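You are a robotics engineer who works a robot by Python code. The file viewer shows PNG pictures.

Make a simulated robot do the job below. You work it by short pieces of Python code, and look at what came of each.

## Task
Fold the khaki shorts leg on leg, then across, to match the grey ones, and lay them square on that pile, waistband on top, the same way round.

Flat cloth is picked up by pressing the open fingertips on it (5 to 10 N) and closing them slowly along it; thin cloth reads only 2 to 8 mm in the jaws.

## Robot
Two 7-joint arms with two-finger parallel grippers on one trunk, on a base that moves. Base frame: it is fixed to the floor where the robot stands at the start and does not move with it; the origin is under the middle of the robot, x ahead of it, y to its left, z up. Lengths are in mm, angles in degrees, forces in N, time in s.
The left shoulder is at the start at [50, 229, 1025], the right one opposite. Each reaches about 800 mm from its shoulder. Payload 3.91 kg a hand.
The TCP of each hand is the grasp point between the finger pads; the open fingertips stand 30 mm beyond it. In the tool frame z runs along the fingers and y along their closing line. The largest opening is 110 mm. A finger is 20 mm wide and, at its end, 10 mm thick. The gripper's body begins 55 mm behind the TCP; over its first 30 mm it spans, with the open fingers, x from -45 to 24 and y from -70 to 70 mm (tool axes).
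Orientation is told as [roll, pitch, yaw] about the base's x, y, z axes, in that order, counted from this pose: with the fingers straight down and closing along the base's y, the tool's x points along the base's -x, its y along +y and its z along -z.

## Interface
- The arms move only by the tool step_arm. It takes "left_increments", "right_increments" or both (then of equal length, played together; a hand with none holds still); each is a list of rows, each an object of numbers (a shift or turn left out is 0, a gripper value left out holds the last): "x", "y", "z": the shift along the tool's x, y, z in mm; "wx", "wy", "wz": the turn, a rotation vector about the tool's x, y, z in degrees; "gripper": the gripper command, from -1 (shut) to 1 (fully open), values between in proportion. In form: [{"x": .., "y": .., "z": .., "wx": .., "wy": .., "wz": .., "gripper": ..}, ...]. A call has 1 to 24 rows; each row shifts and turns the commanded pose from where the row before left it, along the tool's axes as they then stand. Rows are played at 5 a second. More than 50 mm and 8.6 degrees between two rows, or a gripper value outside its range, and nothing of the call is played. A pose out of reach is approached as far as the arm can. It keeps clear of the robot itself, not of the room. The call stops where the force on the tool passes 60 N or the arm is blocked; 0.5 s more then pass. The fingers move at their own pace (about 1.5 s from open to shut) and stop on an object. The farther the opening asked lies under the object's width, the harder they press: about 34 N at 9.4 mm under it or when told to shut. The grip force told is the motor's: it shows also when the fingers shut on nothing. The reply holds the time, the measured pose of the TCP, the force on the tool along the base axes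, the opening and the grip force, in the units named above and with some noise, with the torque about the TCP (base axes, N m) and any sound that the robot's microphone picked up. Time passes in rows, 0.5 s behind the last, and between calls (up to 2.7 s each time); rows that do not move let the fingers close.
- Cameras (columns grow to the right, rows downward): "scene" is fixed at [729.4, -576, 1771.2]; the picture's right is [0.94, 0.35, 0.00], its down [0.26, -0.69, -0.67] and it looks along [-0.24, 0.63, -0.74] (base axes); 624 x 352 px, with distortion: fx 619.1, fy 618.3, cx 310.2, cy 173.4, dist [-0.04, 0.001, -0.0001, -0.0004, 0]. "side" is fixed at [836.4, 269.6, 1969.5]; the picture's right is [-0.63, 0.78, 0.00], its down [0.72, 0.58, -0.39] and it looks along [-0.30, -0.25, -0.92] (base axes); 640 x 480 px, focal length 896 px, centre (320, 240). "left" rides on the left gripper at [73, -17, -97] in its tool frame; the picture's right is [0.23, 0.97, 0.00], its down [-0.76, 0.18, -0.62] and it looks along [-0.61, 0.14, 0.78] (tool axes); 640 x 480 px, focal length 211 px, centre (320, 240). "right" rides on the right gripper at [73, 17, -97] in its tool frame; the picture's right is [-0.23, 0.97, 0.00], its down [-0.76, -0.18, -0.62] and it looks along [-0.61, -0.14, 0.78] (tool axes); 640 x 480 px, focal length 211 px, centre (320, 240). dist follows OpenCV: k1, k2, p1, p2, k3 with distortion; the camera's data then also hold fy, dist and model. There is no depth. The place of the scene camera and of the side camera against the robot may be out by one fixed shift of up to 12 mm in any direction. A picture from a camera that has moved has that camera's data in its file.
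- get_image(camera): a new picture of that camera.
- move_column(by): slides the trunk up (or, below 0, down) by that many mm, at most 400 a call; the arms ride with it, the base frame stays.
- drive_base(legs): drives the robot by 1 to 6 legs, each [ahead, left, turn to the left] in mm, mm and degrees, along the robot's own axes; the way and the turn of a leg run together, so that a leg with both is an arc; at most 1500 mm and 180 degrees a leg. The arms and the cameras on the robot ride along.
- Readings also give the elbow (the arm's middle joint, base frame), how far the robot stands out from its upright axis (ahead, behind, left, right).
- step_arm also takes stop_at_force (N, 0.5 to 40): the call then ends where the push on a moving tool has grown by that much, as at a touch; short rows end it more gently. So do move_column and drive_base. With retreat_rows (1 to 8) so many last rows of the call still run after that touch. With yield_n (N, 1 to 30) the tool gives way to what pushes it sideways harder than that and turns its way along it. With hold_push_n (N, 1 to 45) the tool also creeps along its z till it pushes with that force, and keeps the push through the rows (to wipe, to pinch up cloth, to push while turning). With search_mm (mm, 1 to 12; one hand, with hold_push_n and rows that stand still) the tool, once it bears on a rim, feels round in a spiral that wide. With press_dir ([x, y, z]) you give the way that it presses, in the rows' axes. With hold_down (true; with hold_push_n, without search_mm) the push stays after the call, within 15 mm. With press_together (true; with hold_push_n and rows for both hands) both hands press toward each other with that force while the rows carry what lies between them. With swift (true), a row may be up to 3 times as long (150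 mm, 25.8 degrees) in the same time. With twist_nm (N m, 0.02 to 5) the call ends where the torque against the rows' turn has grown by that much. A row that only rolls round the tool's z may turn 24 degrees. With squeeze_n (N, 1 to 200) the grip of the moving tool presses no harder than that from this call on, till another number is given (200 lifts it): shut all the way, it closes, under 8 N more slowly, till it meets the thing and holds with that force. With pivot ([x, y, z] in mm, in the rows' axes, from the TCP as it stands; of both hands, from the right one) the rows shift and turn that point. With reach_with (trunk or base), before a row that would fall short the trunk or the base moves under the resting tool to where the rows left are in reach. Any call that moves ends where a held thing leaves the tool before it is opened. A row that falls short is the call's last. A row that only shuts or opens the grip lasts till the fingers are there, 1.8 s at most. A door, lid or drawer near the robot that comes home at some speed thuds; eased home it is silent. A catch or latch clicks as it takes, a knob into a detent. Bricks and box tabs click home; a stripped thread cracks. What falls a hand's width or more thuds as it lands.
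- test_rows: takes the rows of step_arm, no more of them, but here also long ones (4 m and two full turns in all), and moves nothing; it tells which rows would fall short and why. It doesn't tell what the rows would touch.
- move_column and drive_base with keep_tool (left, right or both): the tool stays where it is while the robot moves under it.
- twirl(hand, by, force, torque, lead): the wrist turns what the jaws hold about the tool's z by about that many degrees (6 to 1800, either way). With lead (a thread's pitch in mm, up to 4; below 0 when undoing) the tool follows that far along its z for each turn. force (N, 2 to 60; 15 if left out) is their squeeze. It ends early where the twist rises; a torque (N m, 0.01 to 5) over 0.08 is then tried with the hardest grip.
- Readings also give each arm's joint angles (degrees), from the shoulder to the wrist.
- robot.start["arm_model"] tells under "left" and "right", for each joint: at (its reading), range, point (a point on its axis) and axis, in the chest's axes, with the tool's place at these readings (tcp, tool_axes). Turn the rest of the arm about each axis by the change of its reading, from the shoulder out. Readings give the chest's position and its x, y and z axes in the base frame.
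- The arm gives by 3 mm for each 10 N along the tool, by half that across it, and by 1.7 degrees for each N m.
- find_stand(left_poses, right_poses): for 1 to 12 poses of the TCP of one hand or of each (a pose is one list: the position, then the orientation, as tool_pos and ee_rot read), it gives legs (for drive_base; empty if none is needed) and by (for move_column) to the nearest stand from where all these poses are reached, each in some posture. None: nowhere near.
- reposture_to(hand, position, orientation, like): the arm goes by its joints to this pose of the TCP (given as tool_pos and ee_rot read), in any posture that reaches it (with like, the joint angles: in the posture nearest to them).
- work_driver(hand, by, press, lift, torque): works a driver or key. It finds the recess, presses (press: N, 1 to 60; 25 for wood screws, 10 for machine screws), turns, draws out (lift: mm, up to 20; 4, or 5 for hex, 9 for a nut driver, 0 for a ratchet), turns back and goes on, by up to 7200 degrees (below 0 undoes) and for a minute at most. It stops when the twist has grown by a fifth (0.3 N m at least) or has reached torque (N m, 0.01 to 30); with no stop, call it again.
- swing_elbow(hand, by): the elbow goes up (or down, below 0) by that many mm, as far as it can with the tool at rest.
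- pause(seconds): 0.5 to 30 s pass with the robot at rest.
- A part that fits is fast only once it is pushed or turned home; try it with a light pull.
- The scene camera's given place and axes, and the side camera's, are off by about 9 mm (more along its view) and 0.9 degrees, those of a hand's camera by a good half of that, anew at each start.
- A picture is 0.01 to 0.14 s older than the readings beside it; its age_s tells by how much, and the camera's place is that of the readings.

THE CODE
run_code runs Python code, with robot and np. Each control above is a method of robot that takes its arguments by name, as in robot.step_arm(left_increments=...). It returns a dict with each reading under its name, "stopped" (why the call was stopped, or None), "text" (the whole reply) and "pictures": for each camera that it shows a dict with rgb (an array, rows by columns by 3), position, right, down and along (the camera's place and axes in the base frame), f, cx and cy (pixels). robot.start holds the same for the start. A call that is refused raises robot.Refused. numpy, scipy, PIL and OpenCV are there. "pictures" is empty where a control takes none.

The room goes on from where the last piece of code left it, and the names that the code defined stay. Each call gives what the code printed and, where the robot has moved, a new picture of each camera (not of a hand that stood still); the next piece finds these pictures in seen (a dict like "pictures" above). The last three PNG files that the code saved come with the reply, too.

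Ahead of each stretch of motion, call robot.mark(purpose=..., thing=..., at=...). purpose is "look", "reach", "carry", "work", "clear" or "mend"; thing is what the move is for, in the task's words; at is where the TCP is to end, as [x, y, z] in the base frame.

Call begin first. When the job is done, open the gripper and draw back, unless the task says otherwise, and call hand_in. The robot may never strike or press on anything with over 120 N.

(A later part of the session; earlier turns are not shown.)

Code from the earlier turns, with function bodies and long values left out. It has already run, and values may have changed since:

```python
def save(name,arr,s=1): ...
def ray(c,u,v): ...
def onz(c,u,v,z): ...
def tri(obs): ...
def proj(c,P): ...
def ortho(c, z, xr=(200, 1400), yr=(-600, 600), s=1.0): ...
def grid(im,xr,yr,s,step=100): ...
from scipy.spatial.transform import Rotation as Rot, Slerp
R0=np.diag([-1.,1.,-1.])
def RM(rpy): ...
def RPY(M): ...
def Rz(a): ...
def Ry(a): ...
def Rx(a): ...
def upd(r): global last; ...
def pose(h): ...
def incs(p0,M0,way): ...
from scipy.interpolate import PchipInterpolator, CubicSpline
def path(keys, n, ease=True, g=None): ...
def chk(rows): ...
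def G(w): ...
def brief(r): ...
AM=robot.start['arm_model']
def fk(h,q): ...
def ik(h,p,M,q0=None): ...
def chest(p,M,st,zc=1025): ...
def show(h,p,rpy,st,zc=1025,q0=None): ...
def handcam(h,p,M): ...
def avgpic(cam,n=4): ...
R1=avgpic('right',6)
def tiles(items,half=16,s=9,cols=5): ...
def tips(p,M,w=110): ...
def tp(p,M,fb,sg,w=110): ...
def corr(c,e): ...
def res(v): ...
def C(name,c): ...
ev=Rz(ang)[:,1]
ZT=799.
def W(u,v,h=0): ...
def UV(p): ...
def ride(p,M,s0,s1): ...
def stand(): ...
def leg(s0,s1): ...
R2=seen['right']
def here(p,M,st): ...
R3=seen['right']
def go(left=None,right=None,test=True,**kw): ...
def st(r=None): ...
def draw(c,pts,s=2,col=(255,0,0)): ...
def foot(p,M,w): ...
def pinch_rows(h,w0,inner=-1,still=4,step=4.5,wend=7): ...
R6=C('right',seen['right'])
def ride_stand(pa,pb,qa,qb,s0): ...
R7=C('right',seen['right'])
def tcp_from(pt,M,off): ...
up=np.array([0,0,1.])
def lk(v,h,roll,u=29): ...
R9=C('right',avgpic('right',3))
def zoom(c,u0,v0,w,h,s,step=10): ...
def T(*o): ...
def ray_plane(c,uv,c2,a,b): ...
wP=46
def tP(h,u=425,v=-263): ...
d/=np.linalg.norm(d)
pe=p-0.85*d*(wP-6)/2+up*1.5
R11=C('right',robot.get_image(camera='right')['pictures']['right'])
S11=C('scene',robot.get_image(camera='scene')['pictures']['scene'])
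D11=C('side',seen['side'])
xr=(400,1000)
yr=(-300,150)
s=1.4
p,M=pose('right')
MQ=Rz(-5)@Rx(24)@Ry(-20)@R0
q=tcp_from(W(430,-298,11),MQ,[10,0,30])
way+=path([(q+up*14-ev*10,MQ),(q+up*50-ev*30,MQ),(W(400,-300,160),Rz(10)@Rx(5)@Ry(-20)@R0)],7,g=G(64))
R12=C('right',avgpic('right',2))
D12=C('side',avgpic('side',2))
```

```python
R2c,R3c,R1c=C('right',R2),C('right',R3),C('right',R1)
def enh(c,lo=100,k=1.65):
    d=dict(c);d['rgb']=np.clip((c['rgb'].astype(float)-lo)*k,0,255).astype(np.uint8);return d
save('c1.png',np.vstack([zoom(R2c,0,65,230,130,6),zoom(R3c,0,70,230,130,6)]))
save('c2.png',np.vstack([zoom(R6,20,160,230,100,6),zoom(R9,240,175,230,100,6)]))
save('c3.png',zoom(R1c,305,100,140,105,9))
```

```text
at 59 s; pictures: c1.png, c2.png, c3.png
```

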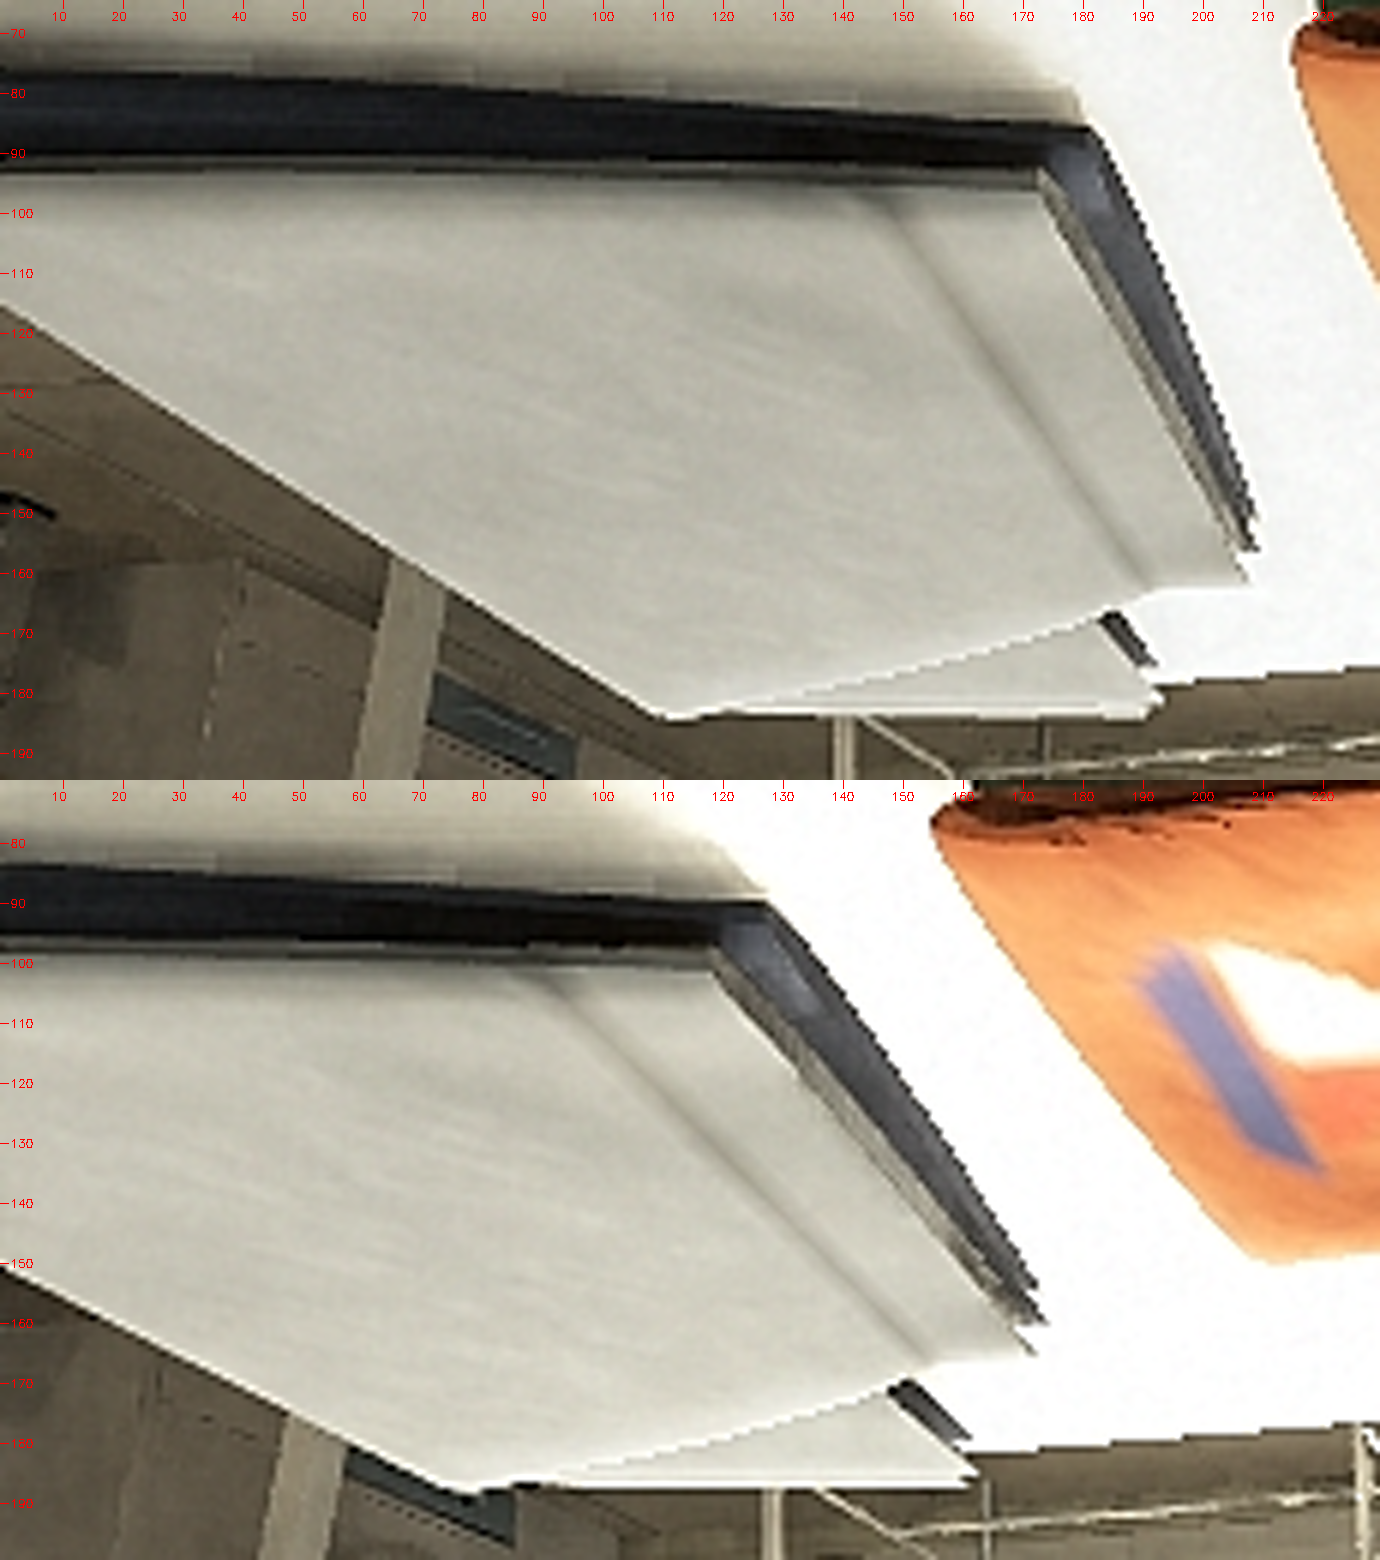

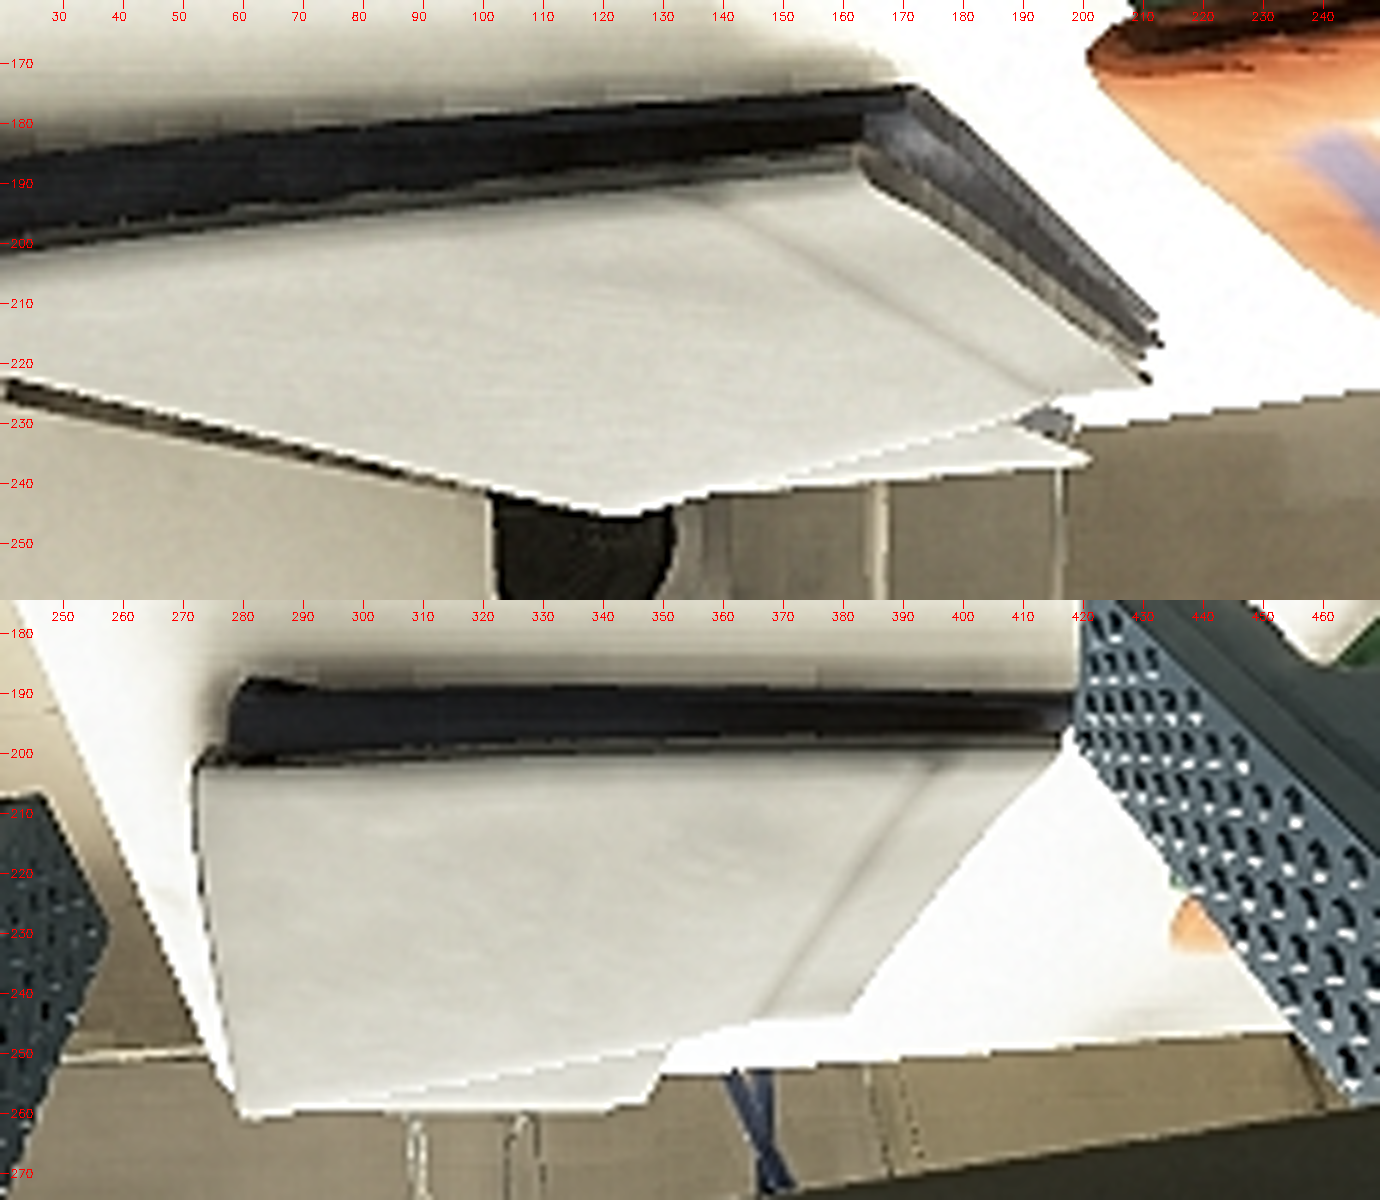

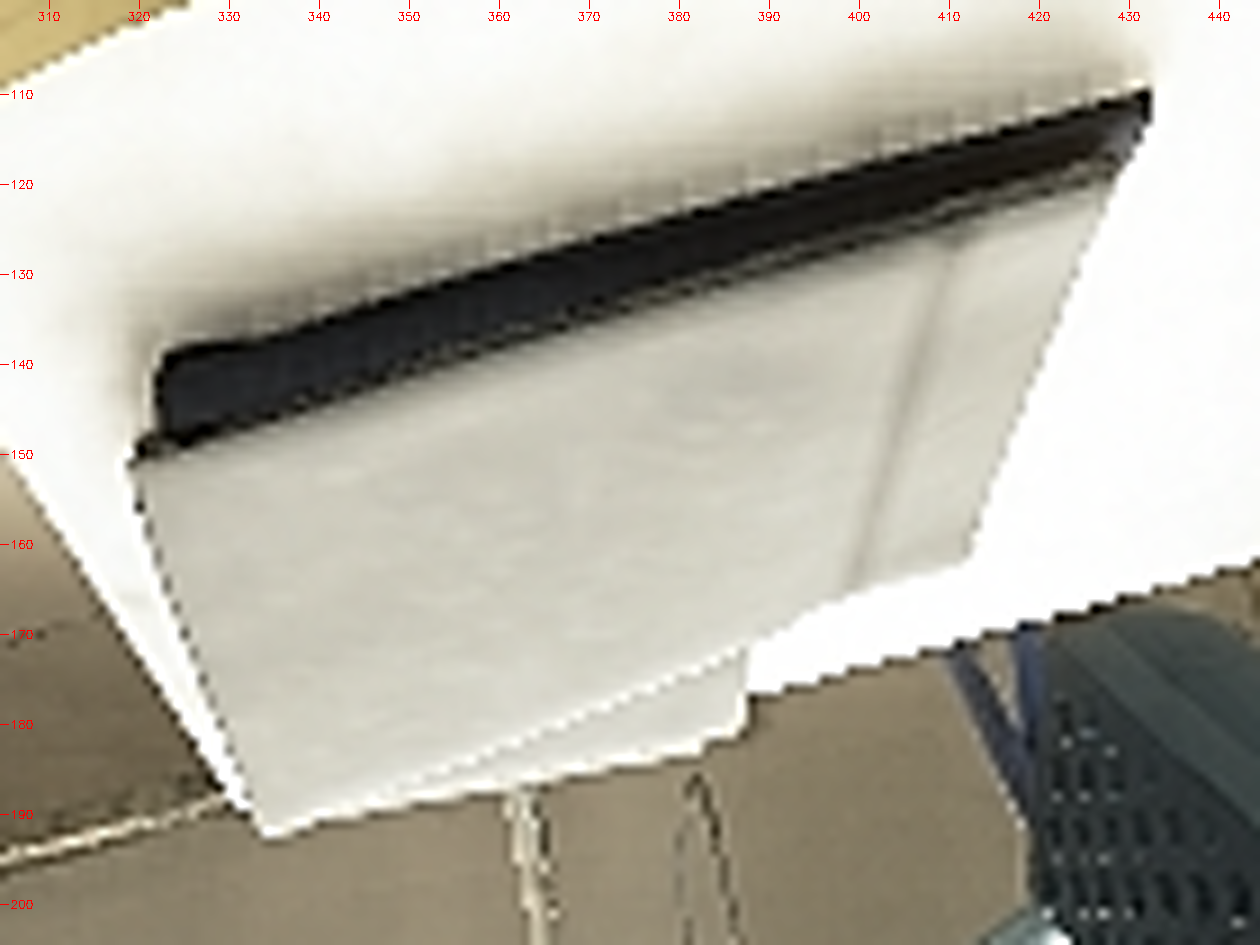

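```python
GP={}
for n,o in dict(
 A=[(R1c,427.7,121),(R2c,172.5,96.5),(R3c,118,101),(R6,162.5,188),(R9,416,199.7)],
 B=[(R1c,412.3,161.5),(R2c,208,162),(R3c,172.5,165.5),(R6,211,223.5),(R9,381,243.5)],
 B2=[(R1c,399,165.5),(R2c,191.5,163),(R3c,154,166.7),(R6,194,225.5),(R9,366,244.5)],
 Cc=[(R1c,319,151),(R9,272,202.5),(R7,215,187)],
 Dd=[(R1c,334,192.7),(R2c,110,184.3),(R3c,77,188.3),(R6,122,245.5),(R9,280,261)],
 E=[(R1c,387.3,181),(R2c,192.5,183),(R3c,162,186),(R6,201,236.5),(R9,346.5,258)],
 darkA=[(R1c,432.5,109.5),(R2c,181,85.5),(R3c,127.5,89.7),(R6,172,173.7)]).items():
    p,e=tri(o);GP[n]=p;print(n,p.round(1),e)
save('o1.png',np.hstack([grid(ortho(c,GP['B'][2],(1000,1400),(-280,150),1.6),(1000,1400),(-280,150),1.6,50) for c in (R1c,R9)]))
```

```text
A [1075.9   59.9  821.3] [3.4, 1.0, 1.9, 2.2, 0.8]
B [1257.9   50.7  822.2] [1.5, 1.0, 2.3, 4.2, 1.8]
B2 [1259.    10.3  822.3] [1.9, 1.4, 0.7, 4.5, 1.8]
Cc [1073.5 -207.2  819.3] [1.7, 0.9, 1.3]
Dd [1338.6 -221.7  822.6] [2.8, 1.5, 3.4, 3.3, 2.4]
E [1355.1  -24.3  821.3] [3.9, 2.6, 1.6, 3.4, 1.9]
darkA [1073.7   74.6  799.5] [1.7, 0.8, 0.9, 1.6]
at 59 s; pictures: o1.png
```

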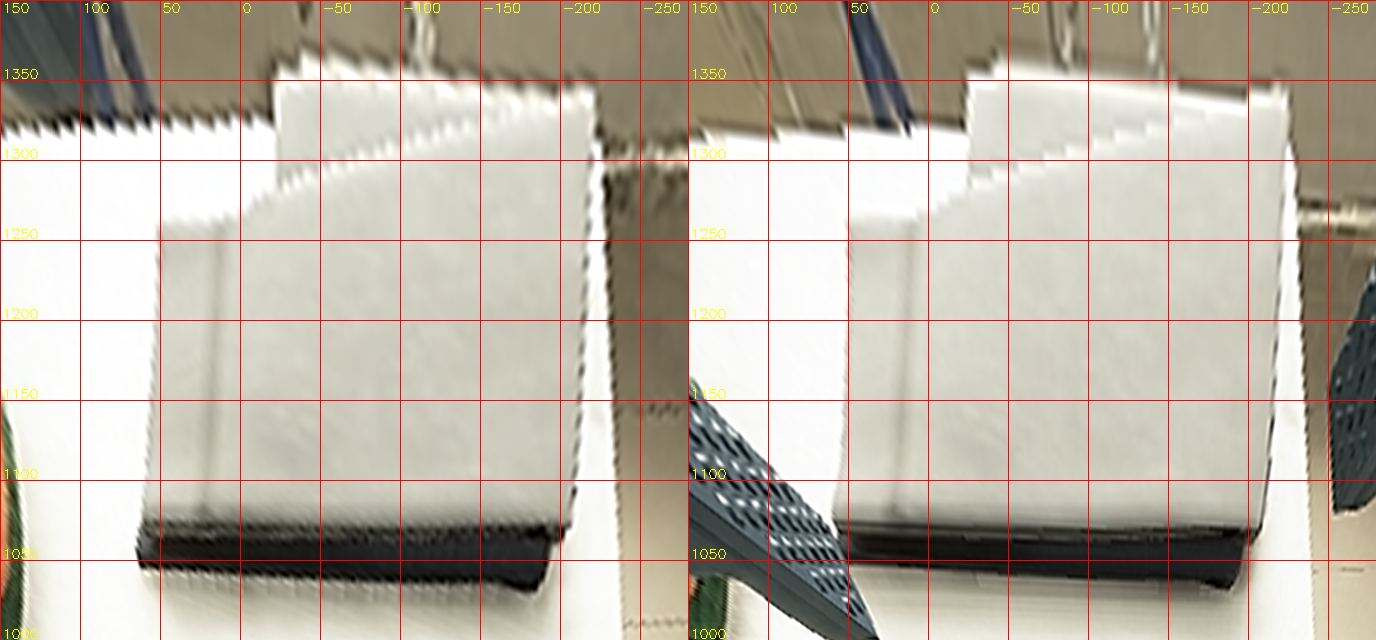

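```python
a2=3.3;e1=Rz(a2)[:,0];e2=Rz(a2)[:,1]
def ML(b=-6,t=20,yaw=a2): return Rz(yaw)@Ry(b)@Rx(-t)@Rz(90)@R0
def MR(b=-6,t=20,yaw=a2): return Rz(yaw)@Ry(b)@Rx(t)@Rz(-90)@R0
CL=np.array([480,27,ZT]);CR=np.array([488,-118,ZT])
def hl(du,h,b=-6,t=20): M=ML(b,t);return (tcp_from(CL+du*e1+up*h,M,[-10,0,30]),M)
def hr(du,h,b=-6,t=20): M=MR(b,t);return (tcp_from(CR+du*e1+up*h,M,[-10,0,30]),M)
print(ML()@[-10,0,0],MR()@[-10,0,0],ML()[:,1],MR()[:,1])
Cs=(169,-48,3.3)
seq=[(0,70,-6),(0,4,-6),(28,4,-6),(-40,230,-15),(60,240,0),(200,150,10),(285,25,15)]
sl=[hl(*k)+(Cs,) for k in seq];sr=[hr(*k)+(Cs,) for k in seq]
for h,sq in(('left',sl),('right',sr)):
    q0=list(AM[h]['at']);q0[6]=-20
    for s_ in sq: q0=show(h,s_[0].round().tolist(),RPY(s_[1]).round().tolist(),s_[2],q0=q0)
rl=incs(*pose('left'),[here(*s_) for s_ in sl]);rr=incs(*pose('right'),[here(*s_) for s_ in sr])
print(robot.test_rows(left_increments=rl,right_increments=rr)['text'])
```

```text
[-0.18400933  9.401924   -3.40146521] [ 0.8978405  -9.36076476 -3.40146521] [-0.9928728  -0.05724869 -0.10452846] [0.9928728  0.05724869 0.10452846]
left [477.0, 28.0, 900.0] [-6.0, 20.0, 91.0] (169, -48, 3.3) chest [ 312.   58. -125.] q [ 121.   40. -109.  135.  -77.   55.   -1.] err 0.0 elbow [266. 414. 124.] reach 271.0
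left [477.0, 28.0, 834.0] [-6.0, 20.0, 91.0] (169, -48, 3.3) chest [ 312.   58. -191.] q [ 113.   38. -116.  136.  -93.   50.    6.] err 0.0 elbow [289. 405.  92.] reach 267.0
left [505.0, 29.0, 834.0] [-6.0, 20.0, 91.0] (169, -48, 3.3) chest [ 340.   58. -191.] q [ 112.   38. -116.  130.  -90.   50.   -1.] err 0.0 elbow [291. 404.  88.] reach 293.0
left [432.0, 25.0, 1060.0] [-16.0, 19.0, 88.0] (169, -48, 3.3) chest [267.  58.  35.] q [139.  42. -88. 131. -55.  72.   0.] err 0.0 elbow [210. 421. 184.] reach 289.0
left [540.0, 31.0, 1071.0] [0.0, 20.0, 93.0] (169, -48, 3.3) chest [375.  58.  46.] q [126.  36. -92. 103. -50.  82. -19.] err 0.0 elbow [263. 393. 155.] reach 409.0
left [685.0, 40.0, 980.0] [11.0, 20.0, 97.0] (169, -48, 3.3) chest [520.  58. -45.] q [109.  21. -98.  68. -52.  88. -42.] err 0.0 elbow [331. 324.  93.] reach 529.0
left [773.0, 45.0, 855.0] [16.0, 19.0, 99.0] (169, -48, 3.3) chest [ 608.   58. -170.] q [  91.   -6. -101.    8.  -56.   98.  -72.] err 1.7 elbow [356. 176.   2.] reach 611.0
right [485.0, -119.0, 900.0] [6.0, 20.0, -85.0] (169, -48, 3.3) chest [ 311.  -89. -125.] q [ 115.   49. -103.  137.  -79.   62.   -4.] err 0.0 elbow [ 250. -450.   87.] reach 260.0
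right [485.0, -119.0, 834.0] [6.0, 20.0, -85.0] (169, -48, 3.3) chest [ 311.  -89. -191.] q [ 106.   48. -110.  138.  -94.   56.    0.] err 0.0 elbow [ 266. -446.   55.] reach 255.0
right [513.0, -117.0, 834.0] [6.0, 20.0, -85.0] (169, -48, 3.3) chest [ 339.  -89. -191.] q [ 106.   47. -110.  133.  -91.   56.   -5.] err 0.0 elbow [ 269. -442.   54.] reach 282.0
right [440.0, -122.0, 1060.0] [16.0, 19.0, -81.0] (169, -48, 3.3) chest [266. -89.  35.] q [134.  49. -83. 133. -55.  77.  -3.] err 0.0 elbow [ 206. -449.  154.] reach 279.0
right [548.0, -115.0, 1071.0] [0.0, 20.0, -87.0] (169, -48, 3.3) chest [375. -89.  46.] q [123.  41. -88. 105. -52.  86. -20.] err 0.0 elbow [ 257. -416.  136.] reach 401.0
right [693.0, -107.0, 980.0] [-11.0, 20.0, -90.0] (169, -48, 3.3) chest [520. -89. -45.] q [107.  26. -94.  69. -55.  91. -43.] err 0.0 elbow [ 326. -346.   82.] reach 524.0
right [781.0, -102.0, 855.0] [-16.0, 19.0, -92.0] (169, -48, 3.3) chest [ 608.  -89. -170.] q [ 91.   1. -98.  17. -59.  97. -70.] err 0.0 elbow [ 360. -215.    5.] reach 609.0
left hand would fall short: row 7 (row 7: the arm is stretched; short by 4.0 mm and 0.0 degrees; no clear posture reaches the last pose from here; it does with the base 100.0 mm ahead and 0.0 to the left; it does with the tool turned by [4.0, -13.0, 5.0] degrees about the base axes; with reach_with the robot looks for a place from which the rows are in reach)
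at 59 s; pictures: scene, side
```

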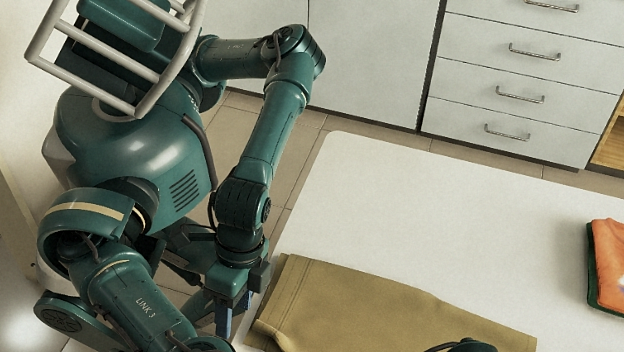

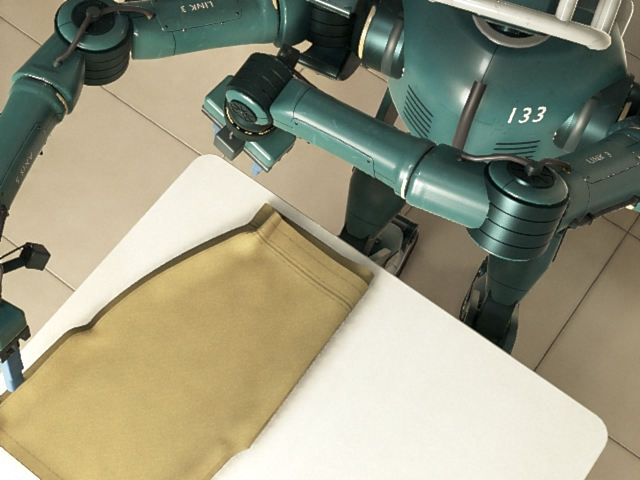

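```python
Cs=(167,-45,3.3)
robot.mark(purpose='reach',thing='waistband of the khaki shorts',at=hr(0,4)[0].tolist())
r=upd(robot.drive_base(legs=[leg(stand(),Cs)]));print(r['stopped'],stand())
pl_,Ml_=pose('left');pr_,Mr_=pose('right');print(pl_,pr_)
tl=hl(0,48);tr=hr(0,48);tr=(tr[0]+e2*12,tr[1])
def midR(M0,M1,f): return Slerp([0,1],Rot.from_matrix([M0,M1]))(f).as_matrix()
wl=path([(pl_,Ml_),(np.array([470,-10,945.]),midR(Ml_,tl[1],.7)),tl],16,g=G(66))
wr=path([(pr_,Mr_),(np.array([560,-175,945.]),midR(Mr_,tr[1],.7)),tr],16,g=G(66))
print(min(np.linalg.norm(a[0]-b[0]) for a,b in zip(wl,wr)))
r=go(wl,wr);st()
```

```text
None (166.5, -44.9, 3.399770790055626)
[ 444.6 -278.3  965.4] [ 825.4 -387.6  959.1]
134.94791212639
stopped None t 64.7
left [476.4, 28.1, 878.3] uvh [ 18.6 -42.2  79.3] [-6.2, 20.0, 91.0] F [0.2, -0.4, -0.1] w 66.0 g 0.0 q [138.4, 28.6, -131.3, 135.0, -69.8, 33.7, -5.2]
right [483.4, -107.8, 877.9] uvh [  19.6 -178.2   78.9] [6.5, 20.0, -84.3] F [0.2, 0.1, 0.1] w 67.0 g 0.0 q [117.5, 45.6, -110.8, 137.4, -82.8, 55.6, -2.1]
at 65 s; pictures: scene, right, left, side
```

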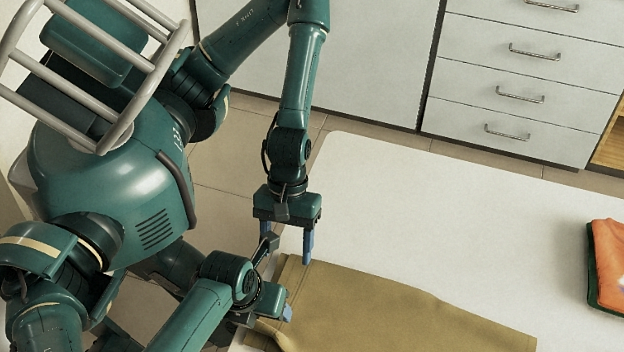

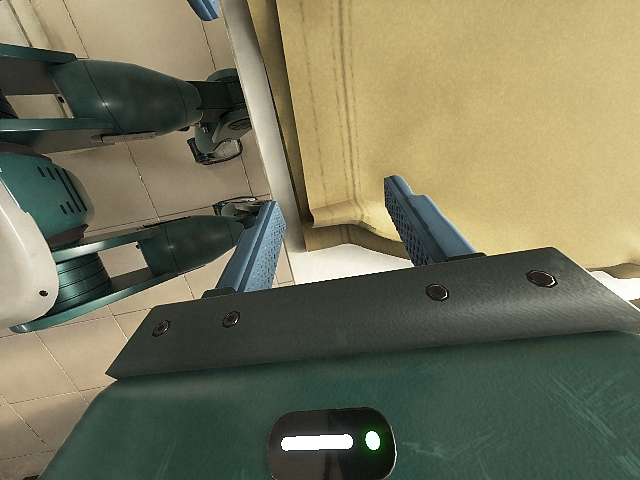

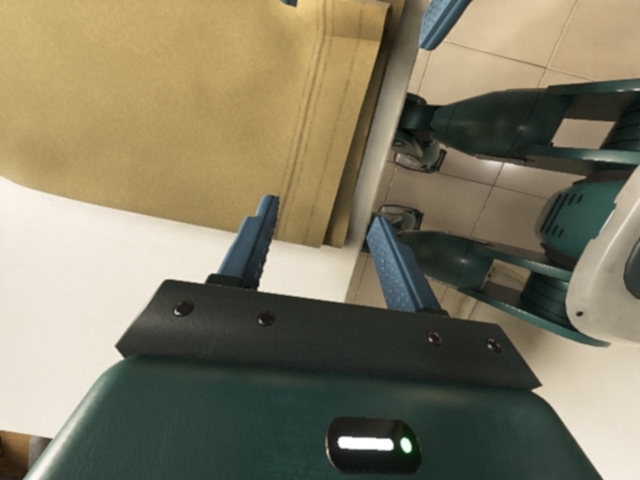

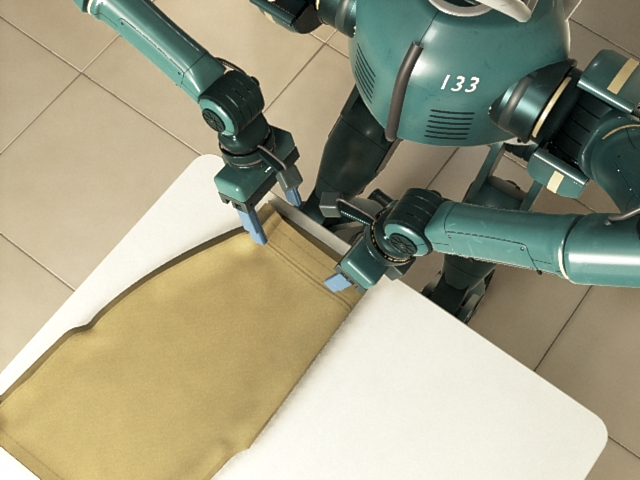

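```python
R13=C('right',avgpic('right',2));L13=C('left',avgpic('left',2))
save('c1.png',draw(R13,foot(*hr(0,4),66)+foot(*pose('right'),66),4)[400:1150,850:1800])
save('c2.png',draw(L13,foot(*hl(0,4),66)+foot(*pose('left'),66),4)[400:1150,850:1800])
print('R table edge',[onz(R13,*uv,798).round(1) for uv in[(247,100),(272,200),(293,284)]])
print('R cloth edge',[onz(R13,*uv,804).round(1) for uv in[(268,85),(296,200),(307,251)]])
print('L table edge',[onz(L13,*uv,798).round(1) for uv in[(403,100),(372,208),(346,297)]])
print('L cloth edge',[onz(L13,*uv,804).round(1) for uv in[(382,85),(358,180),(342,247)]])
print([f[0].round(1) for f in foot(*hr(0,4),66)],[f[0].round(1) for f in foot(*hl(0,4),66)])
```

```text
R table edge [array([434.8, -16.7, 798. ]), array([437., -95., 798.]), array([ 439.5, -180.7,  798. ])]
R cloth edge [array([453.9, -11.5, 804. ]), array([458.8, -97.6, 804. ]), array([ 460.2, -145.6,  804. ])]
L table edge [array([443.8, -82.4, 798. ]), array([438.8,   6.2, 798. ]), array([433.9, 102.9, 798. ])]
L cloth edge [array([464.4, -85.5, 804. ]), array([460.1, -14. , 804. ]), array([455.5,  48.4, 804. ])]
[array([ 453.4, -101.2,  806.4]), array([519. , -97.4, 813.3])] [array([513.1,  10.1, 813.3]), array([447.6,   6.3, 806.4])]
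at 65 s; pictures: c1.png, c2.png
```

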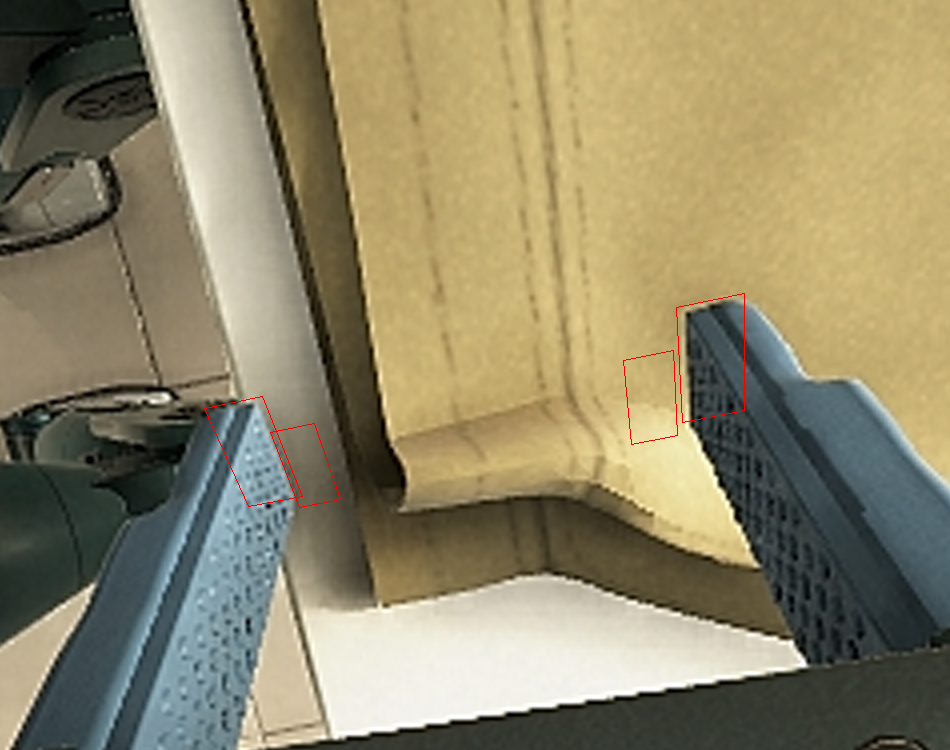

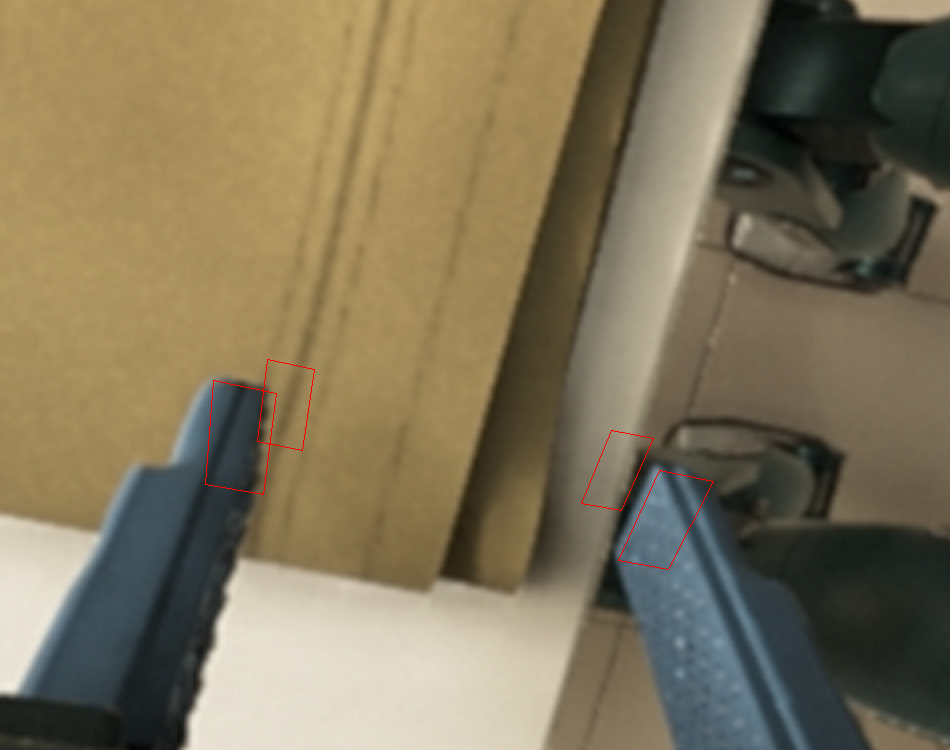

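```python
CL=np.array([483,31,ZT]);CR=np.array([487.5,-120,ZT])
def off(k,d): return (k[0]+d,k[1])
wl=[hl(0,h) for h in(30,20,13,8,4,1,-2)]
wr=[off(hr(0,30),e2*14),off(hr(0,20),e2*11),off(hr(0,13),e2*2)]+[hr(0,h) for h in(8,4,1,-2)]
robot.mark(purpose='reach',thing='waistband of the khaki shorts',at=hr(0,4)[0].tolist())
r=go(wl,wr,stop_at_force=5);st()
for h in('left','right'): print([f[3].round(1) for f in foot(*pose(h),66)])
```

```text
stopped stopped in row 7 (right hand): the force on the tool changed by as much as was asked; the commanded pose now lies on the row's line, as far along as the tool got t 67.7
left [479.6, 31.2, 835.2] uvh [ 21.9 -39.2  36.2] [-6.2, 19.8, 91.4] F [0.0, 0.2, 0.5] w 66.0 g 0.1 q [126.7, 30.4, -129.7, 134.9, -87.5, 36.2, 5.4]
right [484.6, -121.1, 835.3] uvh [  20.3 -191.6   36.3] [6.4, 20.0, -84.3] F [0.8, 0.3, 1.0] w 67.0 g 0.2 q [112.5, 47.5, -116.3, 138.4, -92.5, 52.4, -1.5]
[array([515.6,  32.6, 807.1]), array([450.1,  28.6, 800.4])]
[array([ 455.1, -122. ,  800.4]), array([ 520.6, -118. ,  807.3])]
at 68 s; pictures: scene, right, left, side
```

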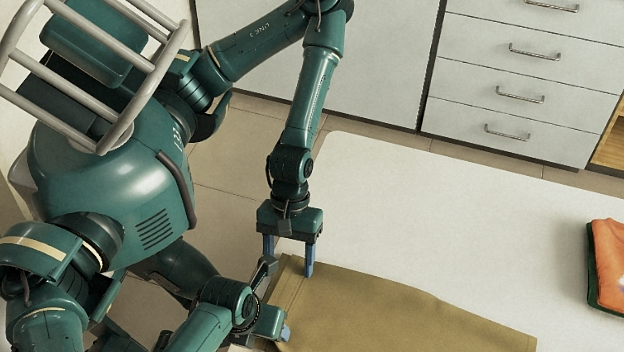

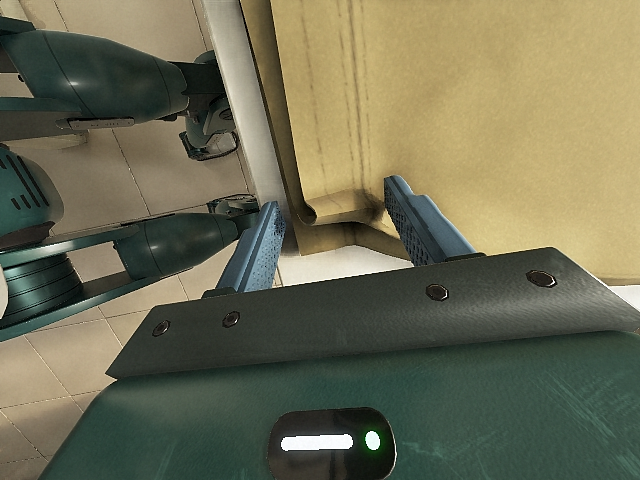

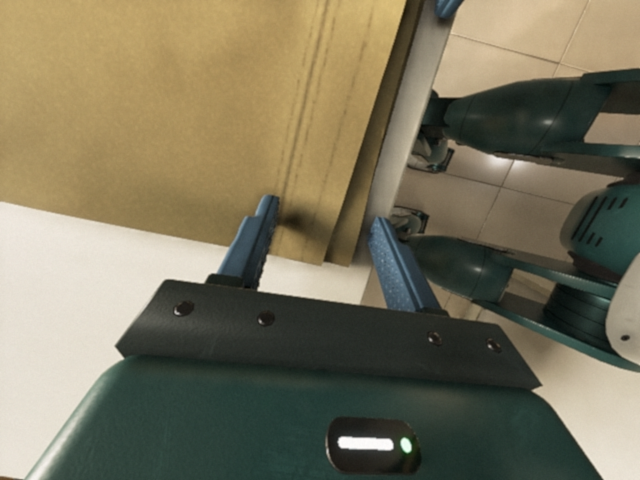

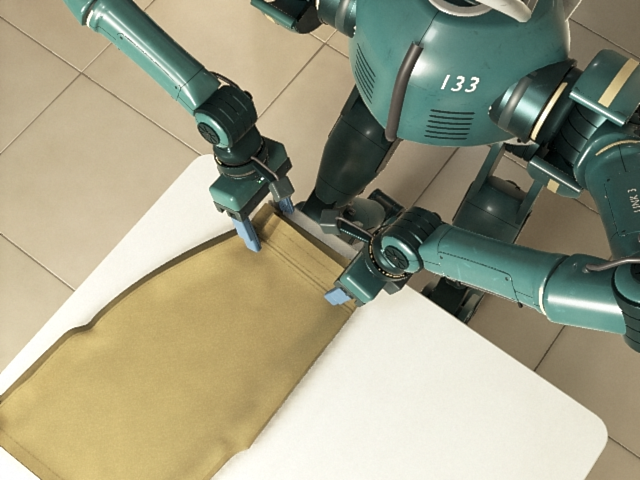

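```python
def pinch2(h,w0,sg_inner,axis,dth,still=3,wend=8):
    p,M=pose(h)
    tip=p+M@np.array([-10,sg_inner*w0/2,30])
    way=[(p,M,None)]*still
    ws=list(np.linspace(w0,22,11)[1:])
    for w in ws:
        f=((w0-w)/(w0-22))**1.6
        N=Rot.from_rotvec(axis*np.radians(dth*f)).as_matrix()@M
        way.append((tip-N@np.array([-10,sg_inner*w/2,30]),N,G(w)))
    pe=tip-N@np.array([-10,sg_inner*wend/2,30])
    way+=[((way[-1][0]+pe)/2,N,-1),(pe,N,-1),(pe,N,-1),(pe,N,-1)]
    return way
wl=pinch2('left',66,-1,e2,-6);wr=pinch2('right',66,1,e2,-6)
robot.mark(purpose='work',thing='pinch the waistband of the khaki shorts',at=wr[-1][0].tolist())
r=go(wl,wr,test=False,hold_push_n=7);st()
R14=C('right',robot.get_image(camera='right')['pictures']['right']);L14=C('left',robot.get_image(camera='left')['pictures']['left'])
save('c1.png',np.hstack([R14['rgb'][60:300,220:440],L14['rgb'][60:300,220:440]]),3.5)
```

```text
stopped None t 71.5
left [506.4, 31.2, 835.8] uvh [ 48.7 -40.4  36.8] [-13.1, 20.0, 88.9] F [-1.4, -2.0, 7.1] w 6.5 g 20.7 q [126.4, 29.9, -130.6, 133.4, -97.1, 35.5, 9.7]
right [510.5, -116.7, 835.7] uvh [  46.3 -188.3   36.7] [13.1, 19.6, -82.1] F [-1.5, 1.8, 7.1] w 9.9 g 33.9 q [111.6, 46.5, -116.2, 136.8, -100.1, 51.9, 0.4]
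at 72 s; pictures: scene, right, left, side, c1.png
```

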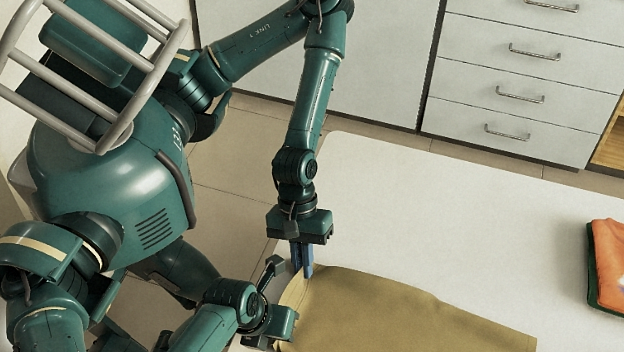

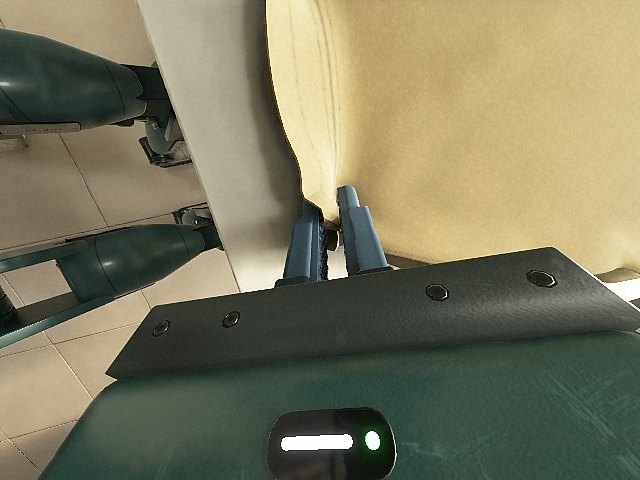

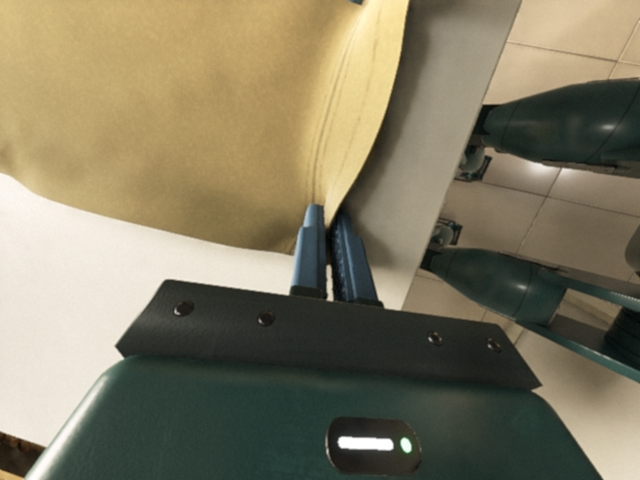

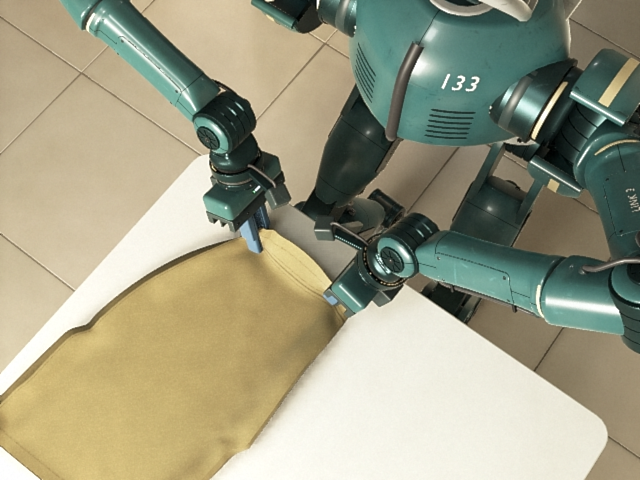

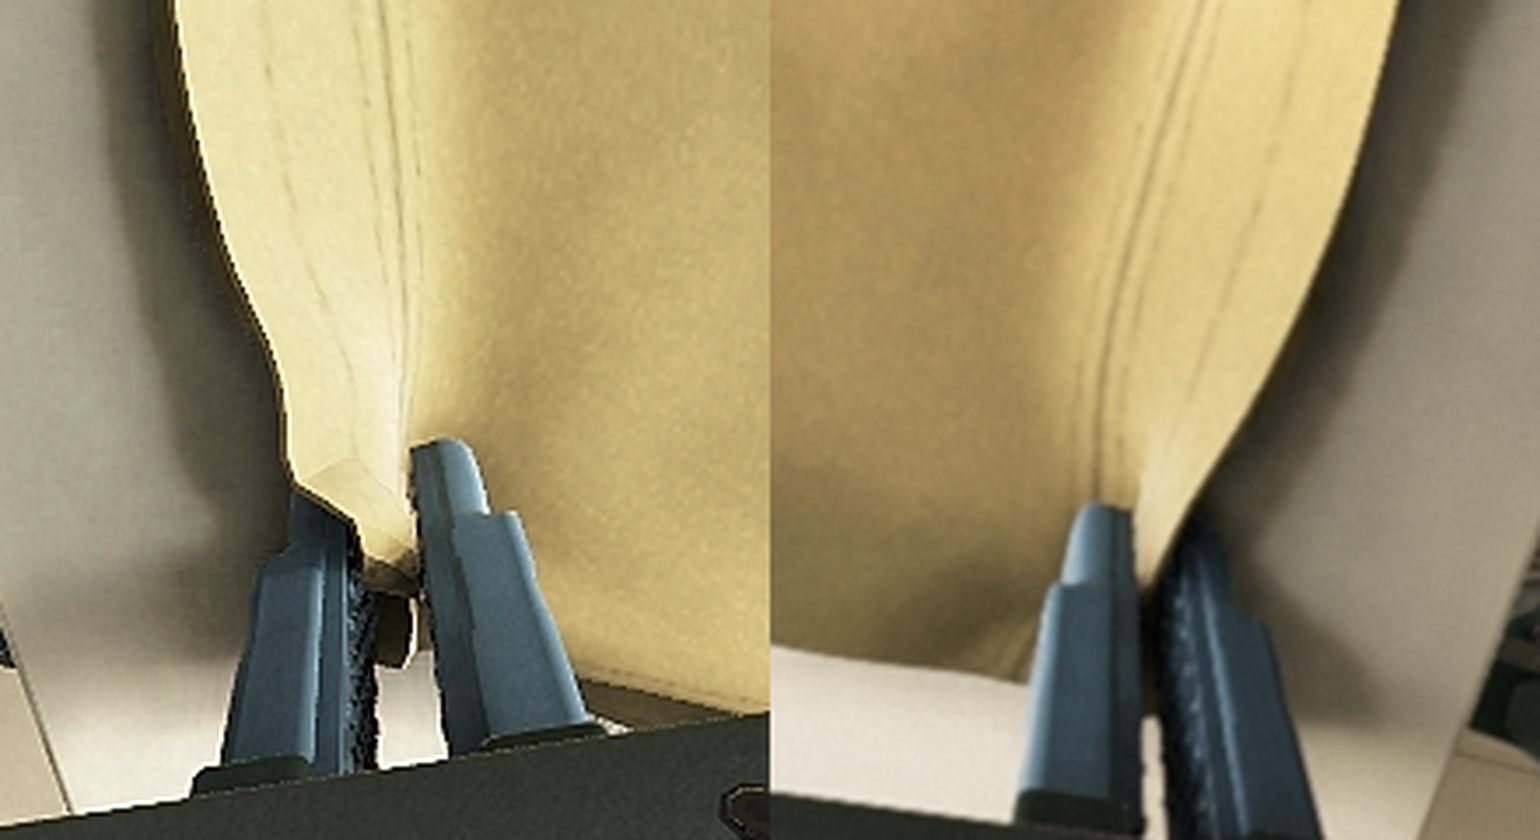

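```python
G0={h:pose(h) for h in('left','right')}
TIP0={h:G0[h][0]+G0[h][1]@np.array([-10,0,30]) for h in G0};print(TIP0)
def fk2(h,du,dh,db,dv=0):
    N=Rot.from_rotvec(e2*np.radians(db)).as_matrix()@G0[h][1]
    return (tcp_from(TIP0[h]+du*e1+dv*e2+dh*up,N,[-10,0,30]),N)
def both(keys,n,g=None,ease=True):
    out=[]
    K=np.array(keys,float)
    seg=np.maximum(np.linalg.norm(np.diff(K[:,:2],axis=0),axis=1),np.abs(np.diff(K[:,2]))*4)+1e-6
    t=np.r_[0,np.cumsum(seg)];t/=t[-1];f=PchipInterpolator(t,K)
    v=np.ones(n)
    if ease: v[0]=.5;v[-1]=.35;v[-2]=.7
    u=np.clip(np.cumsum(v)/v.sum(),0,1)
    return [[fk2(h,*f(a))+(g,) for a in u] for h in('left','right')]
wl,wr=both([(0,0,0),(-6,40,0),(-22,95,0)],7)
robot.mark(purpose='work',thing='fold the khaki shorts across',at=fk2('right',-70,230,0)[0].tolist())
r=go(wl,wr);st()
```

```text
{'left': array([513.18683189,  30.4729204 , 804.92265769]), 'right': array([ 517.18263079, -115.38797857,  804.81924474])}
stopped None t 73.4
left [484.2, 29.8, 928.2] uvh [ 26.4 -40.8 129.2] [-12.9, 19.4, 89.0] F [0.4, -1.0, -0.5] w 5.4 g 33.9 q [134.9, 37.0, -116.5, 135.3, -74.4, 48.7, -0.9]
right [489.6, -118.5, 927.9] uvh [  25.4 -189.2  128.9] [12.7, 19.2, -82.3] F [1.0, 1.3, -0.7] w 8.5 g 29.9 q [123.0, 49.3, -104.8, 138.3, -78.4, 61.2, -4.1]
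at 73 s; pictures: scene, right, left, side
```

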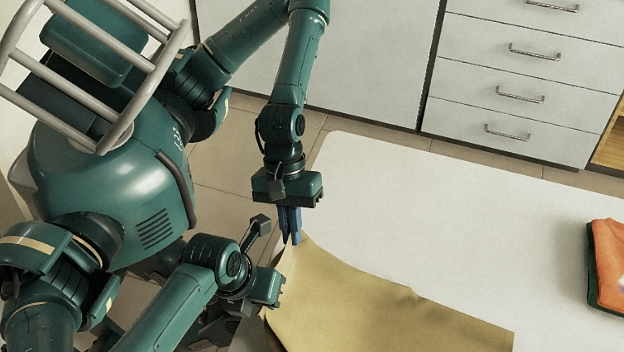

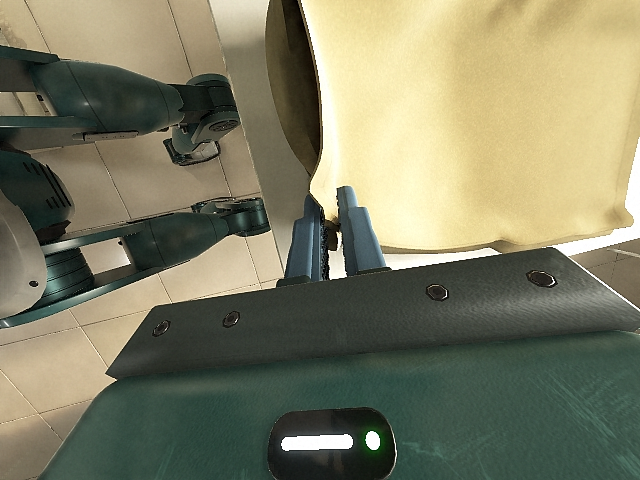

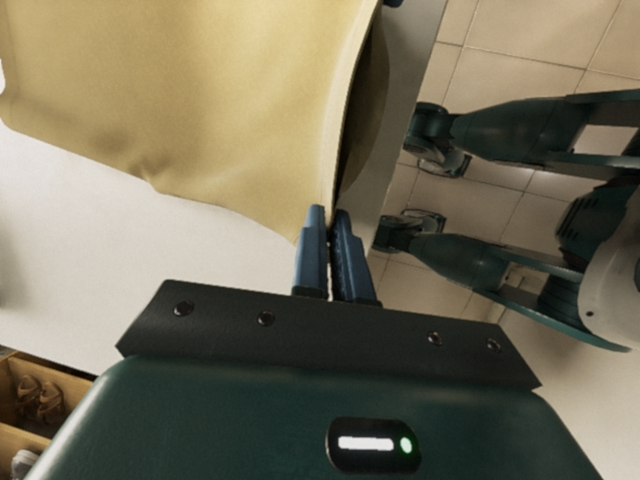

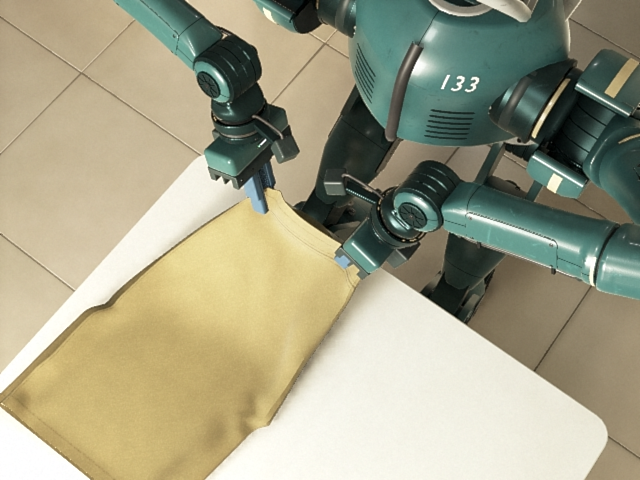

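```python
wl,wr=both([(-22,95,0),(-50,165,0),(-70,228,0)],8)
r=go(wl,wr);st()
D15=C('side',avgpic('side',2));S15=C('scene',avgpic('scene',2))
xr=(400,1000);yr=(-300,150);s=1.4
save('o1.png',np.hstack([grid(ortho(c,806,xr,yr,s),xr,yr,s) for c in (D15,S15)]))
```

```text
stopped None t 75.4
left [437.3, 27.0, 1063.9] uvh [-20.5 -41.5 264.9] [-13.0, 20.2, 88.8] F [-0.1, -0.7, -0.6] w 5.4 g 34.1 q [147.5, 41.3, -99.1, 128.1, -47.6, 66.5, -7.8]
right [440.7, -121.2, 1063.9] uvh [ -23.6 -189.8  264.9] [13.1, 19.7, -82.2] F [0.4, 1.0, -0.9] w 8.5 g 29.4 q [139.5, 49.5, -89.7, 131.0, -50.6, 75.2, -6.8]
at 76 s; pictures: scene, right, left, side, o1.png
```

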